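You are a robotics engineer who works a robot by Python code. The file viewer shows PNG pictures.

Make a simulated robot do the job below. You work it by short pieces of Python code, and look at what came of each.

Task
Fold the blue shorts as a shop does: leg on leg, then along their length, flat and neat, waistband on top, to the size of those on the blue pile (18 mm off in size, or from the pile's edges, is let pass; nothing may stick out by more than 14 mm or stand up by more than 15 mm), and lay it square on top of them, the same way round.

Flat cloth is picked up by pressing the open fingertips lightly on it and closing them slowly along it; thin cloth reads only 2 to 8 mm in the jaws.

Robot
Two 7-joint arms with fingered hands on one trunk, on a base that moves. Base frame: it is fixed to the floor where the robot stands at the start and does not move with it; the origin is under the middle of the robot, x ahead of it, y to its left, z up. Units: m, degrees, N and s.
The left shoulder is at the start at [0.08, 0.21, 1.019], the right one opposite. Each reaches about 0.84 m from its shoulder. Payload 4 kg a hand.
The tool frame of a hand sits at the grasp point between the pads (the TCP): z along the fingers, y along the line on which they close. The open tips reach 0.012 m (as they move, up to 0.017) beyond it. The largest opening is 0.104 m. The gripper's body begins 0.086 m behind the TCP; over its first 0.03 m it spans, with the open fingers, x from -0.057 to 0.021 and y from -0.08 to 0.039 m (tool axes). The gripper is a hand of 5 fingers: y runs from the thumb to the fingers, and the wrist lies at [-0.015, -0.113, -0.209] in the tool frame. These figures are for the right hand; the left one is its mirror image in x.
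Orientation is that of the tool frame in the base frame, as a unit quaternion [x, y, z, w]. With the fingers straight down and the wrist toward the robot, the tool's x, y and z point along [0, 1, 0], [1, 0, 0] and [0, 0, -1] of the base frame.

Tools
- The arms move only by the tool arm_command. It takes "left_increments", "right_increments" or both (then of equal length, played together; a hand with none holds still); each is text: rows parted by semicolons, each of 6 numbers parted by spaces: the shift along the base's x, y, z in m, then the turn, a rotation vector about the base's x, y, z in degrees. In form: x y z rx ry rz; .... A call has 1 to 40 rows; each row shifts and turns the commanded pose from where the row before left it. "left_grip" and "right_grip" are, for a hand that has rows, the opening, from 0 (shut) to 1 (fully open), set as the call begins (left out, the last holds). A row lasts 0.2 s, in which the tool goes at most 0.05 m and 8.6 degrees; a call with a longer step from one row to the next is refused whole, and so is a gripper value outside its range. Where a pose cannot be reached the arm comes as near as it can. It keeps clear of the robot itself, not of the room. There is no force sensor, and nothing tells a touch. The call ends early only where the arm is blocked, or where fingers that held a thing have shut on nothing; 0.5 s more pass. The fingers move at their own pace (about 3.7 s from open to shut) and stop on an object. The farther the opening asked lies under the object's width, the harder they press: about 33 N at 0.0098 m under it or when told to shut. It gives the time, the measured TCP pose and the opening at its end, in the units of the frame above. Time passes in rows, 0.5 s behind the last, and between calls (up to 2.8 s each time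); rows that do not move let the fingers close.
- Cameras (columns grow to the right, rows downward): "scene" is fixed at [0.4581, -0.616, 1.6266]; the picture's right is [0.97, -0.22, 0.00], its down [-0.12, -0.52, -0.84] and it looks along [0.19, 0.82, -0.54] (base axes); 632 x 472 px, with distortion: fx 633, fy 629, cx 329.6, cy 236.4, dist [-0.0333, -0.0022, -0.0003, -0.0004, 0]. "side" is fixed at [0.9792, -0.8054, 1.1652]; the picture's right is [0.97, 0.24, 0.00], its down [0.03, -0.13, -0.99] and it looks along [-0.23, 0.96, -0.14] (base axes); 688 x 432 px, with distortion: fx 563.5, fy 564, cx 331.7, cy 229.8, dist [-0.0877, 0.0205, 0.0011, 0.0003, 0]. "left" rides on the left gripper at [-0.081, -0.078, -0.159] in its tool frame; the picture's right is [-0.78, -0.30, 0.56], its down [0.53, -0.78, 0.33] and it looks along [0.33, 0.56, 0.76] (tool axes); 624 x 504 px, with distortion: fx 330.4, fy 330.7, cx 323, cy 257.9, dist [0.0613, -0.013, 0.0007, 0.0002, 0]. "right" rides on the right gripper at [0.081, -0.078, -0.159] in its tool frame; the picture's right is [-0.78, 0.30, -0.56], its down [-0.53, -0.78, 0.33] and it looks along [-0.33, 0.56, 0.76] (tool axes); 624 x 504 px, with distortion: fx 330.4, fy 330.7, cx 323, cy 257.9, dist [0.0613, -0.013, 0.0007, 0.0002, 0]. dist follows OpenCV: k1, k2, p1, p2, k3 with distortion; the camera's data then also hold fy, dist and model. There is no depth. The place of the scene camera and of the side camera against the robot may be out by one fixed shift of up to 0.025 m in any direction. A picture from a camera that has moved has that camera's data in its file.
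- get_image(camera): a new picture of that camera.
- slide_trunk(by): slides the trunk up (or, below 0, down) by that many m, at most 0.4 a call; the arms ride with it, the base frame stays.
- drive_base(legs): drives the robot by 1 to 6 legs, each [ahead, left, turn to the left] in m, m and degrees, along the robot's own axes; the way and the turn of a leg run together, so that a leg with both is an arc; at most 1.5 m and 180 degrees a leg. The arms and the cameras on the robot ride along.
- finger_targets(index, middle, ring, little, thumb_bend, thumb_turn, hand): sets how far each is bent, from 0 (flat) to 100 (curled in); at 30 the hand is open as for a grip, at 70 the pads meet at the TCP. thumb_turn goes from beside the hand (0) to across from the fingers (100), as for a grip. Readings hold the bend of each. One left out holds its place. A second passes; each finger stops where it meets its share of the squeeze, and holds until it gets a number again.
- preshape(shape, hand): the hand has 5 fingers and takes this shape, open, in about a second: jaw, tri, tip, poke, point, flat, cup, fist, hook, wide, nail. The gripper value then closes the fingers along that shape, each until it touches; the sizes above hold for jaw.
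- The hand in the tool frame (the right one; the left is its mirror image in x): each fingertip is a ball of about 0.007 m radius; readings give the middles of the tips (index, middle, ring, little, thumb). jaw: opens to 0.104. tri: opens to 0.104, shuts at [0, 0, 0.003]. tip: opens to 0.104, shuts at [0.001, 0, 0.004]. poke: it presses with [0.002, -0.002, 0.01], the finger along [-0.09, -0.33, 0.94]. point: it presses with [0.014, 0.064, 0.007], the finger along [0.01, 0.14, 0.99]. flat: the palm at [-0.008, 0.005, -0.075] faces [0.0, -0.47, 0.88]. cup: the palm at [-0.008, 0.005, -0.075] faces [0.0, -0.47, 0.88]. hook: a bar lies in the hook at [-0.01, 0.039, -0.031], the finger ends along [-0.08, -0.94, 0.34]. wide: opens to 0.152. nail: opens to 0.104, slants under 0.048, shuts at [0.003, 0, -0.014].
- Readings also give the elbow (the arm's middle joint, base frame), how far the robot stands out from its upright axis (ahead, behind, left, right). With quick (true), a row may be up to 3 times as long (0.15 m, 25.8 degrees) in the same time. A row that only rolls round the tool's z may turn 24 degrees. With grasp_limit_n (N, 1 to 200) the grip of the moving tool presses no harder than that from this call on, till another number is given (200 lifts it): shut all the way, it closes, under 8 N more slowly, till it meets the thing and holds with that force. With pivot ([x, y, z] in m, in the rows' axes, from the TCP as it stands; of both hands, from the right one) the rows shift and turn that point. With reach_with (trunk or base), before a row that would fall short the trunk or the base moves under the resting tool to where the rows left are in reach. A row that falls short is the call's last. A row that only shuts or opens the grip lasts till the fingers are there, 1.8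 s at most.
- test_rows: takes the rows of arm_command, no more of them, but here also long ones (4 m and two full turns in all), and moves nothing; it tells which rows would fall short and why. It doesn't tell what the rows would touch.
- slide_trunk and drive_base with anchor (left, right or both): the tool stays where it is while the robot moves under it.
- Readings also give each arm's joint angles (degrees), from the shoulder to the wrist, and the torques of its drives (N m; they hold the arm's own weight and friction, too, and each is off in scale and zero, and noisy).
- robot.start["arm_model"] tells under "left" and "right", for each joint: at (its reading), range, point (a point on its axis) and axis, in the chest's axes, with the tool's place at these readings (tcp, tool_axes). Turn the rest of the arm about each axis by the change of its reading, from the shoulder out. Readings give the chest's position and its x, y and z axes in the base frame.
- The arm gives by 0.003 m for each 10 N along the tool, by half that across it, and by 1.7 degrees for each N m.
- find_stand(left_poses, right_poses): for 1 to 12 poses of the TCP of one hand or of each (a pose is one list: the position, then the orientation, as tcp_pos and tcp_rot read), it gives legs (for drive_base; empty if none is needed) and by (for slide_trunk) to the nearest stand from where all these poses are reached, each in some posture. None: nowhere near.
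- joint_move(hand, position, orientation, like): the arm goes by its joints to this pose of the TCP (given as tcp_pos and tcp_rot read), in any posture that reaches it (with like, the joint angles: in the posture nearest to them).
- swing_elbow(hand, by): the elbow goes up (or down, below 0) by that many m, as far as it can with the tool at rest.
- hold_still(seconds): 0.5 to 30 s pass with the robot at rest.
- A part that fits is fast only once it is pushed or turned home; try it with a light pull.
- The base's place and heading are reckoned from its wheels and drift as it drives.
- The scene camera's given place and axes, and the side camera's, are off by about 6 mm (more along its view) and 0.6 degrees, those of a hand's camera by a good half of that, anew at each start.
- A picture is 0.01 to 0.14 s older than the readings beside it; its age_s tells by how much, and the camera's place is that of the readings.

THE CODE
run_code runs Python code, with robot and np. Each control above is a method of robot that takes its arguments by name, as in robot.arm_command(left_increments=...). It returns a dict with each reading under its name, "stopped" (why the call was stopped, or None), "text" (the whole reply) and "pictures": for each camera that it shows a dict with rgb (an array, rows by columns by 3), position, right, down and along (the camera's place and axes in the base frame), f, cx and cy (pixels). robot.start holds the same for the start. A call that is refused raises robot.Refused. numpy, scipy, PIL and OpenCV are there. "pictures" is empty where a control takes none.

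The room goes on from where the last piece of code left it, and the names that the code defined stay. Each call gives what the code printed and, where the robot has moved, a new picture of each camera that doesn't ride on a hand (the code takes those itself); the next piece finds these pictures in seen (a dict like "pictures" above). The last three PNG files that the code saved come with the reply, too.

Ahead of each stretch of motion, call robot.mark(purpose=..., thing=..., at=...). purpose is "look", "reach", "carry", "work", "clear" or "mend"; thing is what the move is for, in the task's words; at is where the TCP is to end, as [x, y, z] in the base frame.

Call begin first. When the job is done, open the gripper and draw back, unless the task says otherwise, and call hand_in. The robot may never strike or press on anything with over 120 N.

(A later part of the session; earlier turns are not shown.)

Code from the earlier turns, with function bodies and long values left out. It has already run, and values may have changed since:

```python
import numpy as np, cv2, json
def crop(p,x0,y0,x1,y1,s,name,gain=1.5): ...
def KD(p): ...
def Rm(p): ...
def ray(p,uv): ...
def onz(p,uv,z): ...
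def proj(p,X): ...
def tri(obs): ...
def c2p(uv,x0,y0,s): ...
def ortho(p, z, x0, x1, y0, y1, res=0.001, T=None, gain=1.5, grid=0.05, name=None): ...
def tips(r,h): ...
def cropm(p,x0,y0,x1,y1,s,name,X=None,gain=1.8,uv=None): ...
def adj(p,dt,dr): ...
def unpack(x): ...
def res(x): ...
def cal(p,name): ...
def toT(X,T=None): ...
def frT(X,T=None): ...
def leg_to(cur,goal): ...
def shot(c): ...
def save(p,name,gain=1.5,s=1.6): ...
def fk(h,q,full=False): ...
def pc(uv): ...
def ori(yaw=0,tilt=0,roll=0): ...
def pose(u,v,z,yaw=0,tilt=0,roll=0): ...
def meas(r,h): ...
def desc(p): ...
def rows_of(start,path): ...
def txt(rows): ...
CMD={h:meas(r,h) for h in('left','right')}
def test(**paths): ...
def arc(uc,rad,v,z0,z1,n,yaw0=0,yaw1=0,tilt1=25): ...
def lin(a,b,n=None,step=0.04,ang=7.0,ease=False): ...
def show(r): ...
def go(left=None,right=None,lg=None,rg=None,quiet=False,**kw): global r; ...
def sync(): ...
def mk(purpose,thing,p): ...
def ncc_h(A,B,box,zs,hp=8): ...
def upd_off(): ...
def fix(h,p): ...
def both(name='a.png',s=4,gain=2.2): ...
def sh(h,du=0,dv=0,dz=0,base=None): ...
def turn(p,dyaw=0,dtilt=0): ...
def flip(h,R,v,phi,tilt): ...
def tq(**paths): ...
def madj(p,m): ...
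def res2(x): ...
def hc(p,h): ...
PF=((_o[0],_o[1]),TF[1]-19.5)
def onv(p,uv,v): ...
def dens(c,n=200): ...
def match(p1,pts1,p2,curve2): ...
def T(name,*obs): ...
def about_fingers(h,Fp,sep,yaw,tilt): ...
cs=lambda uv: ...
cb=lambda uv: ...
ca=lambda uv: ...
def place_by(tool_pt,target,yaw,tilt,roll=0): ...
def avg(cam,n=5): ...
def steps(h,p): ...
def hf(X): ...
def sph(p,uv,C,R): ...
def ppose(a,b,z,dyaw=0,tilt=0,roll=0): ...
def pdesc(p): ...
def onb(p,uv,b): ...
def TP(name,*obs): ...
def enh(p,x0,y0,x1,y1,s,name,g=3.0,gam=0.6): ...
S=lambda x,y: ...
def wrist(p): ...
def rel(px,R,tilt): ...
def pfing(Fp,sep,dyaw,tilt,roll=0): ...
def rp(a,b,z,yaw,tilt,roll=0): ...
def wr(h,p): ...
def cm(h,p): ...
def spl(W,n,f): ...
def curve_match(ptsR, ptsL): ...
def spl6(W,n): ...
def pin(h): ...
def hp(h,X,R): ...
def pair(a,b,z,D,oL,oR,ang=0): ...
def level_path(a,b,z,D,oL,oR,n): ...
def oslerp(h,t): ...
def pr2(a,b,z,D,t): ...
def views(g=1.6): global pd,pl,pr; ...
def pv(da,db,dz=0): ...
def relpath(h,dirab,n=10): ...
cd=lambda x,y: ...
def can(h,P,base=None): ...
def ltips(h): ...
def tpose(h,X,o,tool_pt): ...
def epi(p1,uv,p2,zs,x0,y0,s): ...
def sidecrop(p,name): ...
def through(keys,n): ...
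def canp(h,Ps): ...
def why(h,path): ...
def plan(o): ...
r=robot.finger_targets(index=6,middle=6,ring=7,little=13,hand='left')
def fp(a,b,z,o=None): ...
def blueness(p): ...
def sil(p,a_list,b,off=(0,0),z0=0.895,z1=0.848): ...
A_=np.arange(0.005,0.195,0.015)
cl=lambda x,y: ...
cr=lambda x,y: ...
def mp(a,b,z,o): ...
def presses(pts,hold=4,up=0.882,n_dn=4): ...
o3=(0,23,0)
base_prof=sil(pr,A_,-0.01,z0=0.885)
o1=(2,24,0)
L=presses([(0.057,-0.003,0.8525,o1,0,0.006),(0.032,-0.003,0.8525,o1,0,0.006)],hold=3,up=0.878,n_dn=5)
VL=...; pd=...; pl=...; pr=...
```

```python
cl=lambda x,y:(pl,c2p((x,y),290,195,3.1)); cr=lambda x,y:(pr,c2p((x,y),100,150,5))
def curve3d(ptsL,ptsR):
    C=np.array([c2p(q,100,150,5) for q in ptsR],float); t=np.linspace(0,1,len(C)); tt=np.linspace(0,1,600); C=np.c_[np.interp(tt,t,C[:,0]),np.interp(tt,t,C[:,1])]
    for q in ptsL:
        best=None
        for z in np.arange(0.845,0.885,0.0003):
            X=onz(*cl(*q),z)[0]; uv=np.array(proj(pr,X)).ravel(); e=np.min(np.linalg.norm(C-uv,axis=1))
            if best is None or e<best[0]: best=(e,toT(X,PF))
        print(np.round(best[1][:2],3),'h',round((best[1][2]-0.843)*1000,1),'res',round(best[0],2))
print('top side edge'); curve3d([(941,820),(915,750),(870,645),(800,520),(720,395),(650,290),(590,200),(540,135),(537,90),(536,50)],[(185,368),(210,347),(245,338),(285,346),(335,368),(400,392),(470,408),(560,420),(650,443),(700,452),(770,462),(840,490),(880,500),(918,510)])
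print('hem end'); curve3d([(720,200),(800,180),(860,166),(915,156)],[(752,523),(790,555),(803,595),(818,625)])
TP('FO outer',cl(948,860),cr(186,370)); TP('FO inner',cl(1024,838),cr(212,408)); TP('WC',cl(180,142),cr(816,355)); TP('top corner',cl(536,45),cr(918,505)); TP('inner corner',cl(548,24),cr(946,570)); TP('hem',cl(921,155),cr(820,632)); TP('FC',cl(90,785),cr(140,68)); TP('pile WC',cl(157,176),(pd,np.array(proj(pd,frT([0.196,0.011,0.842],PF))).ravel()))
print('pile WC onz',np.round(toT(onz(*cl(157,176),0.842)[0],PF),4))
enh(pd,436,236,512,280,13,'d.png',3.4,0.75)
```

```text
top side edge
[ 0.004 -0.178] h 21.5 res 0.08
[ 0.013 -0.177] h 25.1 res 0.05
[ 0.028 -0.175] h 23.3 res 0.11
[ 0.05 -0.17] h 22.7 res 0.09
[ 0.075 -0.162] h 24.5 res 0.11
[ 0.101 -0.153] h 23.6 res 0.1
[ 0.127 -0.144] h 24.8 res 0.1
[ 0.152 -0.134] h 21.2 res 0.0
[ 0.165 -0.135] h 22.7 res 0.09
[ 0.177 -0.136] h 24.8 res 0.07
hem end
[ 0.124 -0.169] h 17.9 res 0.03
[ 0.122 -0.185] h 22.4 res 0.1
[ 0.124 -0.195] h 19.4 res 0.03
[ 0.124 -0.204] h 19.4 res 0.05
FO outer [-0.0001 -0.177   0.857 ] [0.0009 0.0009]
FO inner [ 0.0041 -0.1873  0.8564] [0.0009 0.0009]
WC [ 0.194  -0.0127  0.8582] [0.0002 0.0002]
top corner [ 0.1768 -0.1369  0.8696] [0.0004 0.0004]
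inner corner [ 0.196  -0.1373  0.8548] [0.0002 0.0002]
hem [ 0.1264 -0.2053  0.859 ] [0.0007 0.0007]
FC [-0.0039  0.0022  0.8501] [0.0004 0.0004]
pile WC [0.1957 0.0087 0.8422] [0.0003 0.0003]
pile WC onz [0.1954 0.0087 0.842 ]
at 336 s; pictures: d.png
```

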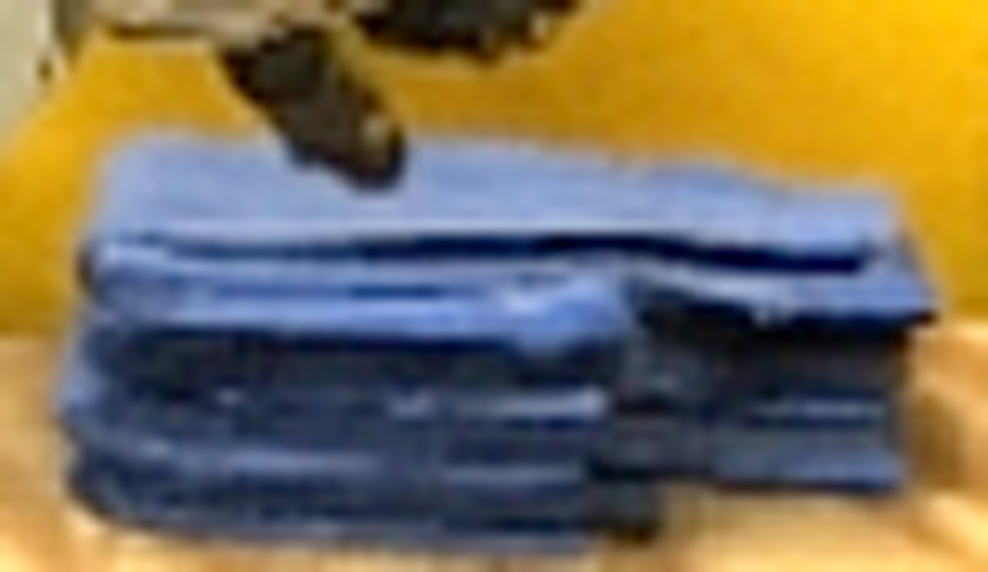

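```python
upd_off()
L=presses([(0.124,-0.149,0.8535,o3,0.007,0),(0.178,-0.131,0.8510,o3,0.005,-0.003)],hold=4,up=0.884,n_dn=5)
print(len(L),steps('left',L))
if tq(left=L):
    mk('work','side edge and waistband corner of the blue shorts (press flat)',L[-3])
    go(left=L[:-2]); print(np.round([toT(x,PF) for x in tips(r,'left')],4))
    L2=L[-2:]+lin(L[-1],VL,9,ease=True); print(steps('left',L2)); mk('clear','blue shorts',VL); go(left=L2); robot.get_image(camera='right')
    pr=avg('right',24); pl=avg('left',16); pd=avg('side',16)
    print('right ',np.round((sil(pr,A_,-0.01,z0=0.880)-0.843)*1000,1)); enh(pr,100,150,310,330,5,'r.png',3.2,0.75); enh(pl,290,195,624,504,3.1,'l.png',3,0.75); ortho(pl,0.857,-0.04,0.24,-0.24,0.04,0.0003,PF,gain=3,name='o.png')
```

```text
32 (1.59711901287902, np.float64(0.024059857038601463))
every row is in reach
t 342.2 stopped None
left [ 0.2669  0.5204  0.8043 -0.0818 23.8065  0.5076] err [-2.1  0.9  5.4] w 0.0383 bend [6.0, 5.0, 6.0, 12.0, 33.0, 6.0] elbow [-0.172  0.371  0.904]
    q [23.6, 22.2, -2.9, 72.9, -138.4, 46.4, 131.6] tq [0.0, 8.12, -0.03, 4.65, 0.22, -0.16, 0.04]
right [ 0.1762  0.3439  0.9266 45.0446 39.7615  5.5616] err [-1.7 -1.5  1.6] w 0.0405 bend [38.0, 93.0, 95.0, 96.0, 70.0, 100.0] elbow [-0.126 -0.054  0.894]
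    q [-38.4, 14.2, -1.2, 95.5, -3.4, -32.7, 7.9] tq [0.23, 10.41, -0.79, 8.22, 0.0, 0.86, -0.03]
[[ 0.1754 -0.1558  0.8557]
 [ 0.1781 -0.1316  0.8568]
 [ 0.1623 -0.1152  0.8573]
 [ 0.1315 -0.1047  0.8581]
 [ 0.145  -0.1976  0.8691]]
(1.5218652631004246, np.float64(0.02199702310137996))
t 344.8 stopped None
left [ 0.2581  0.6249  0.9579  1.6139 11.9695  0.0925] err [-2.4  1.1  2.9] w 0.0383 bend [6.0, 6.0, 7.0, 13.0, 33.0, 6.0] elbow [-0.092  0.466  0.982]
    q [31.4, 50.1, -2.1, 68.1, -148.8, 78.1, 144.8] tq [0.5, 14.01, 0.57, 5.71, 0.49, -0.92, 0.06]
right [ 0.1764  0.3442  0.9264 45.0788 39.7248  5.5434] err [-1.5 -1.2  1.4] w 0.0405 bend [38.0, 93.0, 95.0, 96.0, 70.0, 100.0] elbow [-0.126 -0.054  0.894]
    q [-38.4, 14.0, -1.2, 95.7, -3.5, -32.7, 7.9] tq [-0.36, 10.36, -0.39, 8.37, 0.0, 0.82, -0.07]
right  [22.  22.  22.6 23.8 24.4 24.4 23.5 22.  19.9 19.  18.1 14.8 13.9]
at 345 s; pictures: scene, side, r.png, l.png, o.png
```

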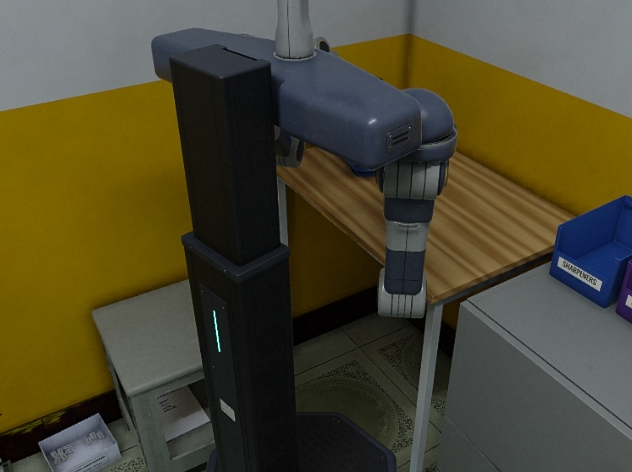

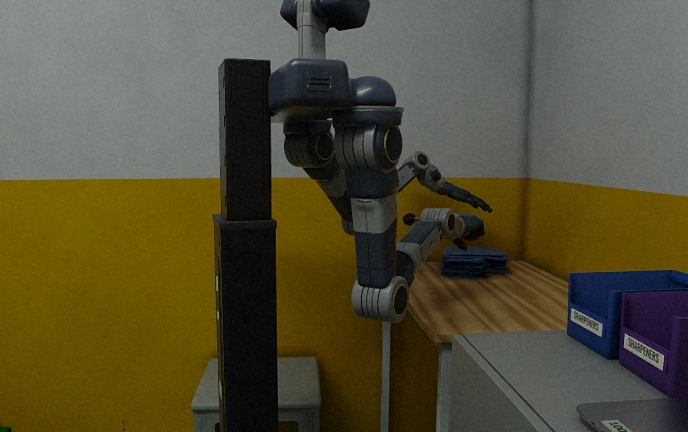

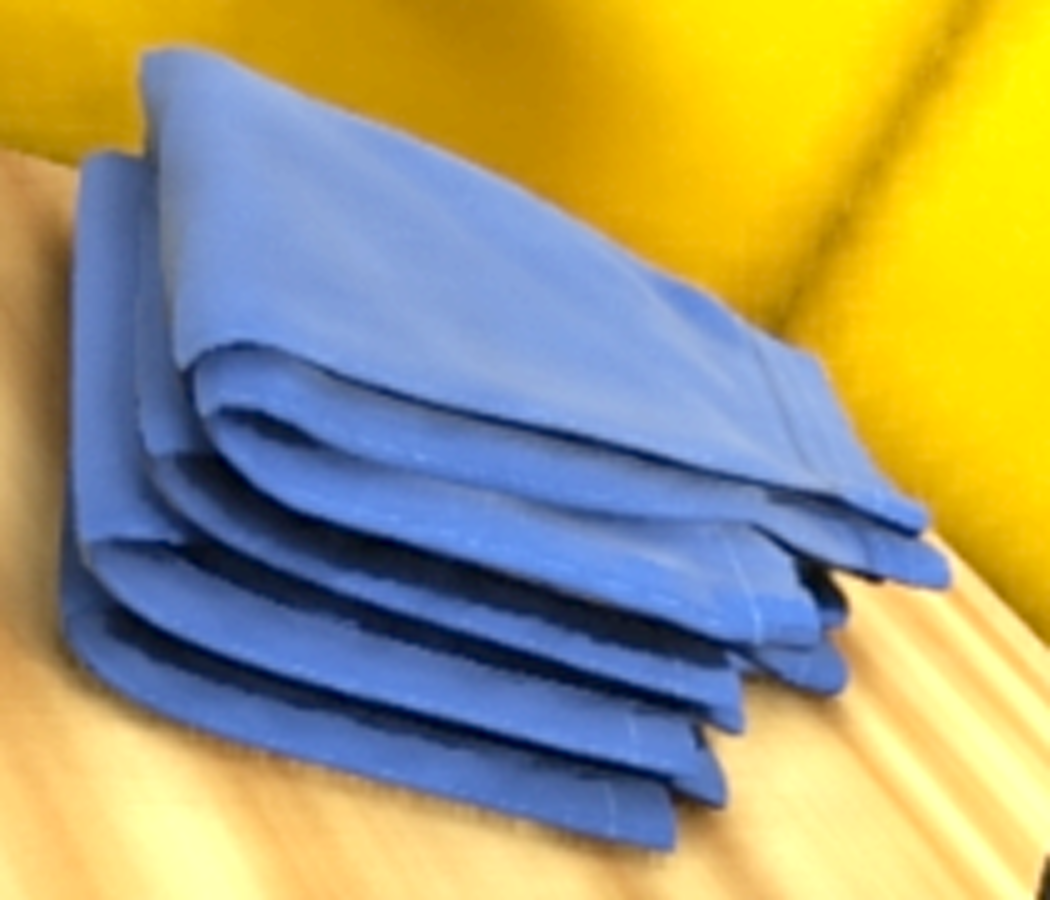

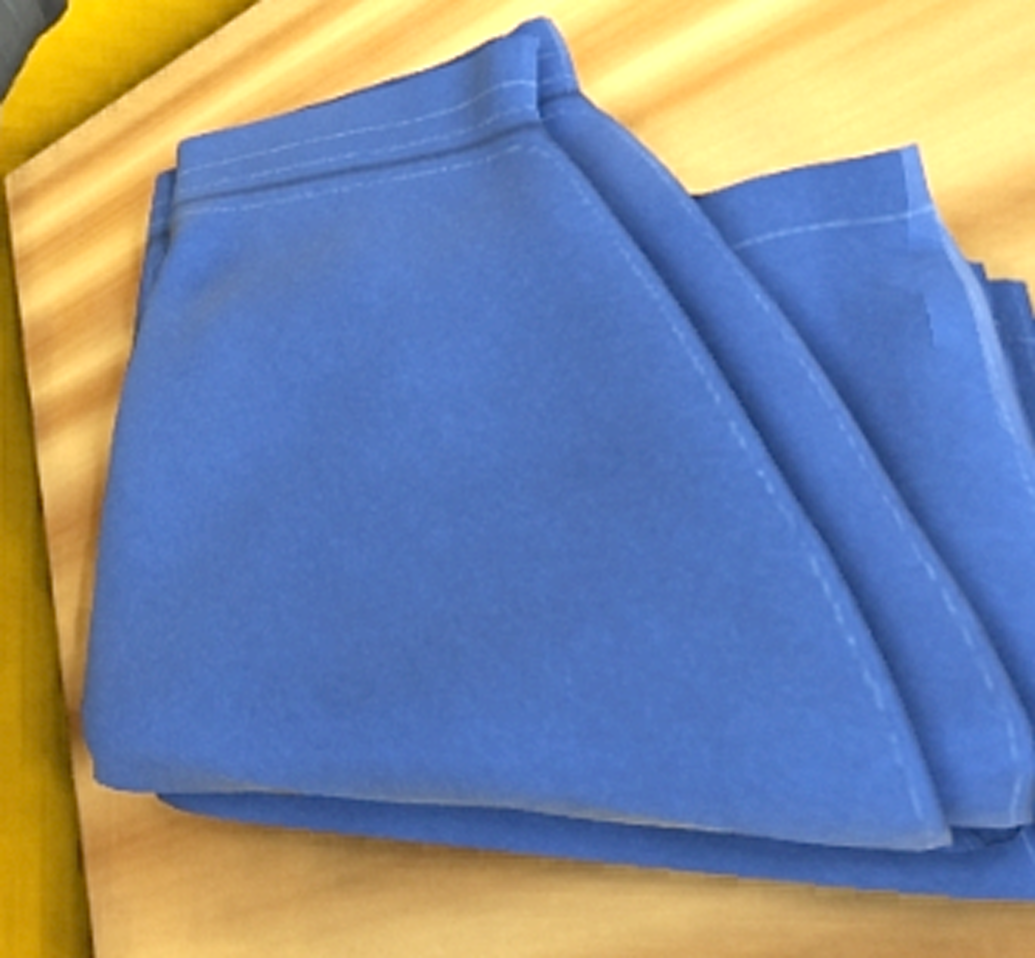

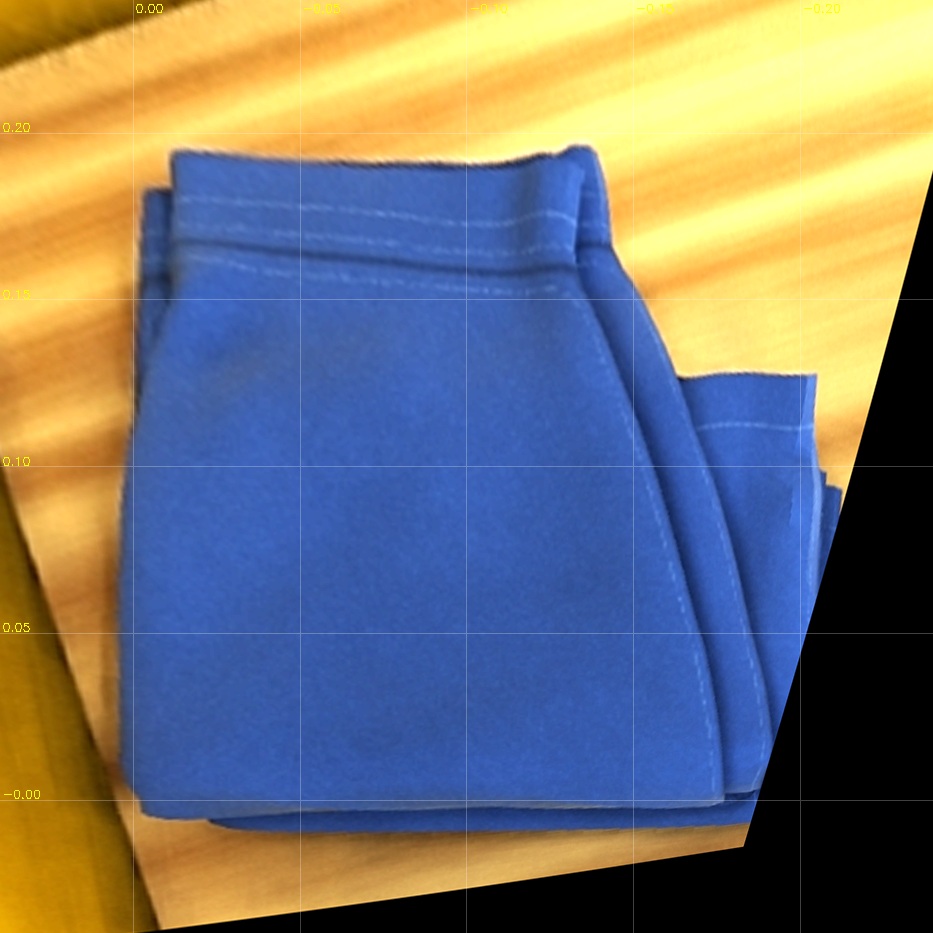

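```python
print(CMD)
PL_=rp(-0.08,-0.08,1.0,2,15,0); PR_=rp(0.03,-0.40,0.97,48,38,5)
print(PL_,PR_)
l_=lin(CMD['left'],PL_,8,ease=True); r_=lin(CMD['right'],PR_,8,ease=True)
print(tq(left=l_,right=r_))
```

```text
{'left': (array([0.9614, 1.0121, 0.955 ]), Rotation.from_matrix(array([[-0.3518,  0.9156,  0.1946],
                            [ 0.9361,  0.3442,  0.0732],
                            [ 0.    ,  0.2079, -0.9781]]))), 'right': (array([0.9718, 0.7219, 0.925 ]), Rotation.from_matrix(array([[-0.9207,  0.3406,  0.1906],
                            [ 0.382 ,  0.6862,  0.6191],
                            [ 0.0801,  0.6428, -0.7618]])))}
(array([0.8213, 1.0093, 1.    ]), Rotation.from_matrix(array([[-0.3518,  0.9042,  0.2423],
                            [ 0.9361,  0.3399,  0.0911],
                            [ 0.    ,  0.2588, -0.9659]]))) (array([0.9263, 0.6876, 0.97  ]), Rotation.from_matrix(array([[-0.9356,  0.313 ,  0.1636],
                            [ 0.3464,  0.7232,  0.5975],
                            [ 0.0687,  0.6157, -0.785 ]])))
every row is in reach
True
at 345 s; pictures: scene, side
```

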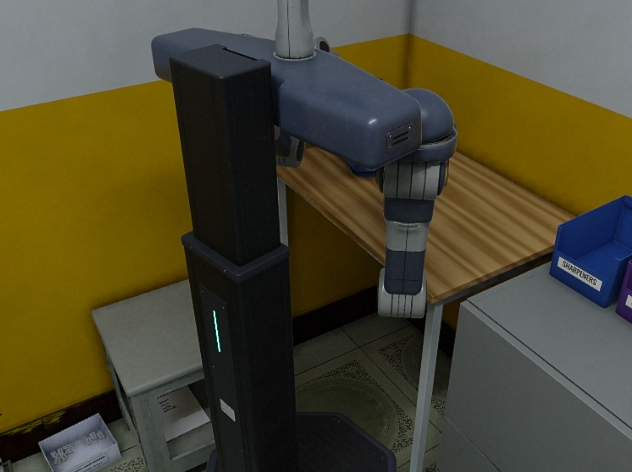

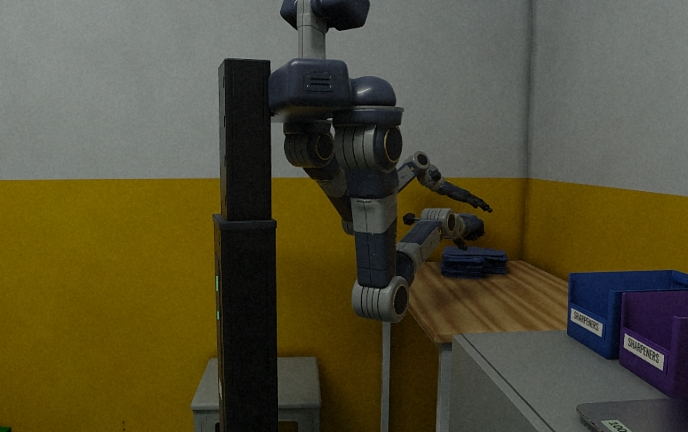

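```python
mk('clear','blue shorts',PL_)
go(left=l_,right=r_,lg=1,rg=1)
pl=avg('left',4); pr=avg('right',4); ps=avg('side',6)
save(pl,'fin_left.png',2.0); save(pr,'fin_right.png',2.0)
from PIL import Image
im=ps['rgb'].astype(float)[225:300,420:530]
Image.fromarray(np.clip(im*2.5,0,255).astype(np.uint8)).resize((880,600),Image.BICUBIC).save('fin_side.png')
```

```text
t 346.9 stopped None
left [ 0.124   0.6663  1.0026  2.0438 15.0206 -0.0922] err [-2.9  0.6  2.6] w 0.0 bend [2.0, 0.0, 1.0, 0.0, 71.0, 0.0] elbow [-0.14   0.484  0.965]
    q [45.6, 45.5, 3.5, 85.4, -139.6, 96.1, 138.6] tq [0.12, 13.17, 0.33, 4.35, 0.62, -0.89, 0.06]
right [ 0.1221  0.3261  0.9715 48.0476 38.1099  5.0793] err [-1.7 -1.3  1.5] w 0.0981 bend [30.0, 93.0, 95.0, 96.0, 34.0, 97.0] elbow [-0.136 -0.064  0.892]
    q [-40.8, 11.4, -3.2, 110.0, -4.9, -46.1, 9.0] tq [-0.94, 8.73, -0.48, 7.29, -0.05, 0.83, 0.0]
at 347 s; pictures: scene, side, fin_left.png, fin_right.png, fin_side.png
```

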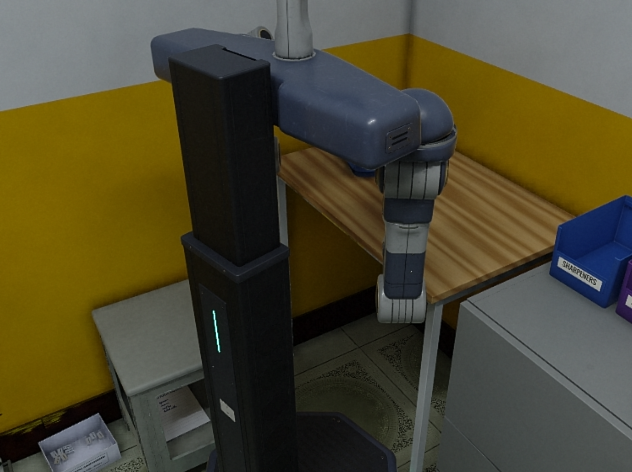

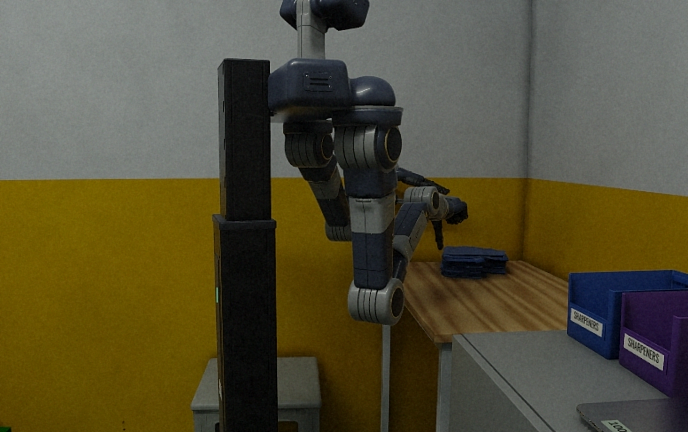

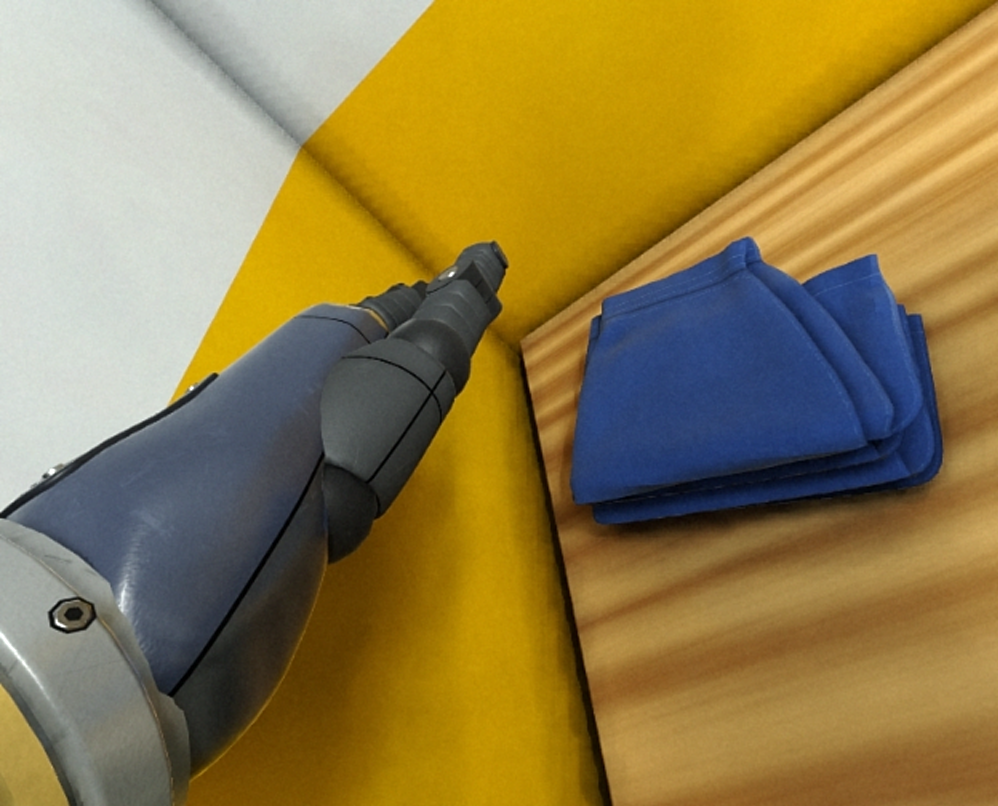

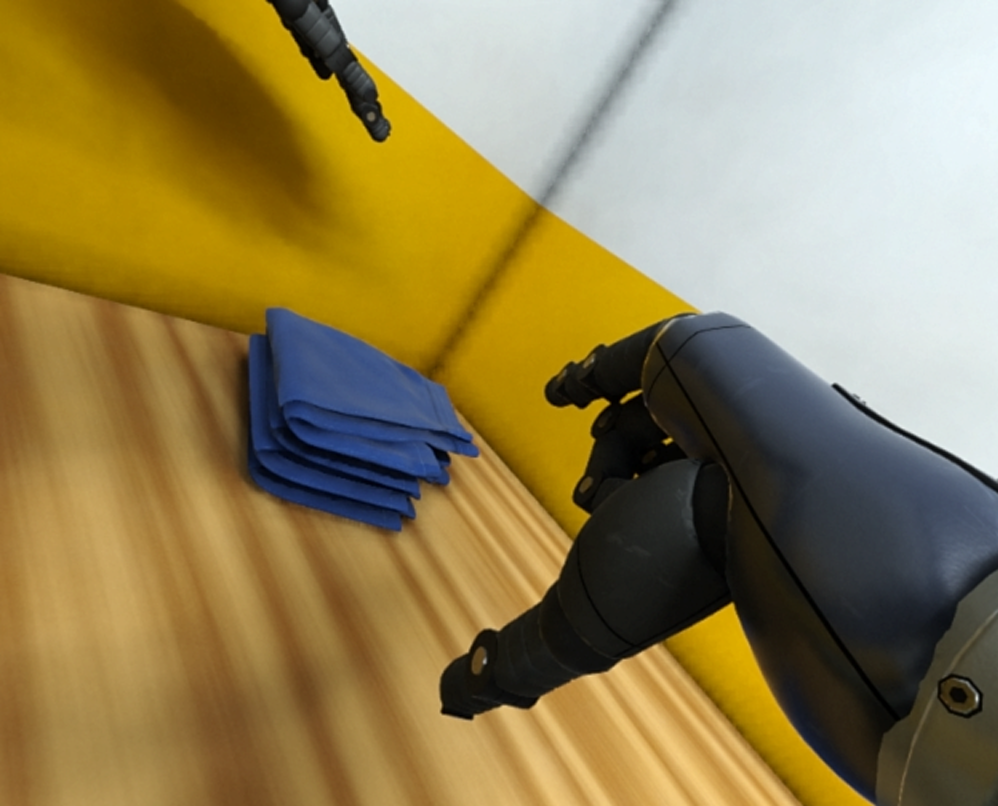

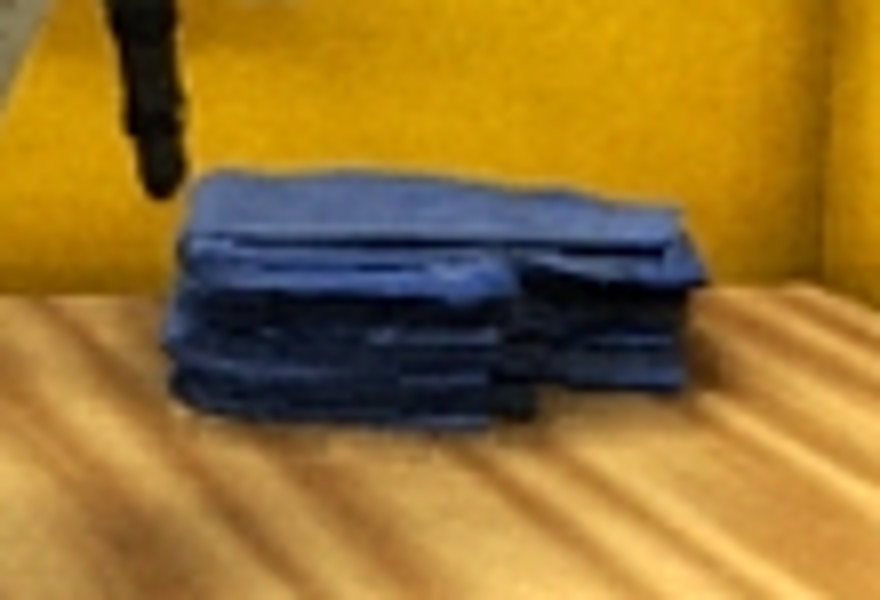

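Request:
hand_in()

```text
Handed in.
```

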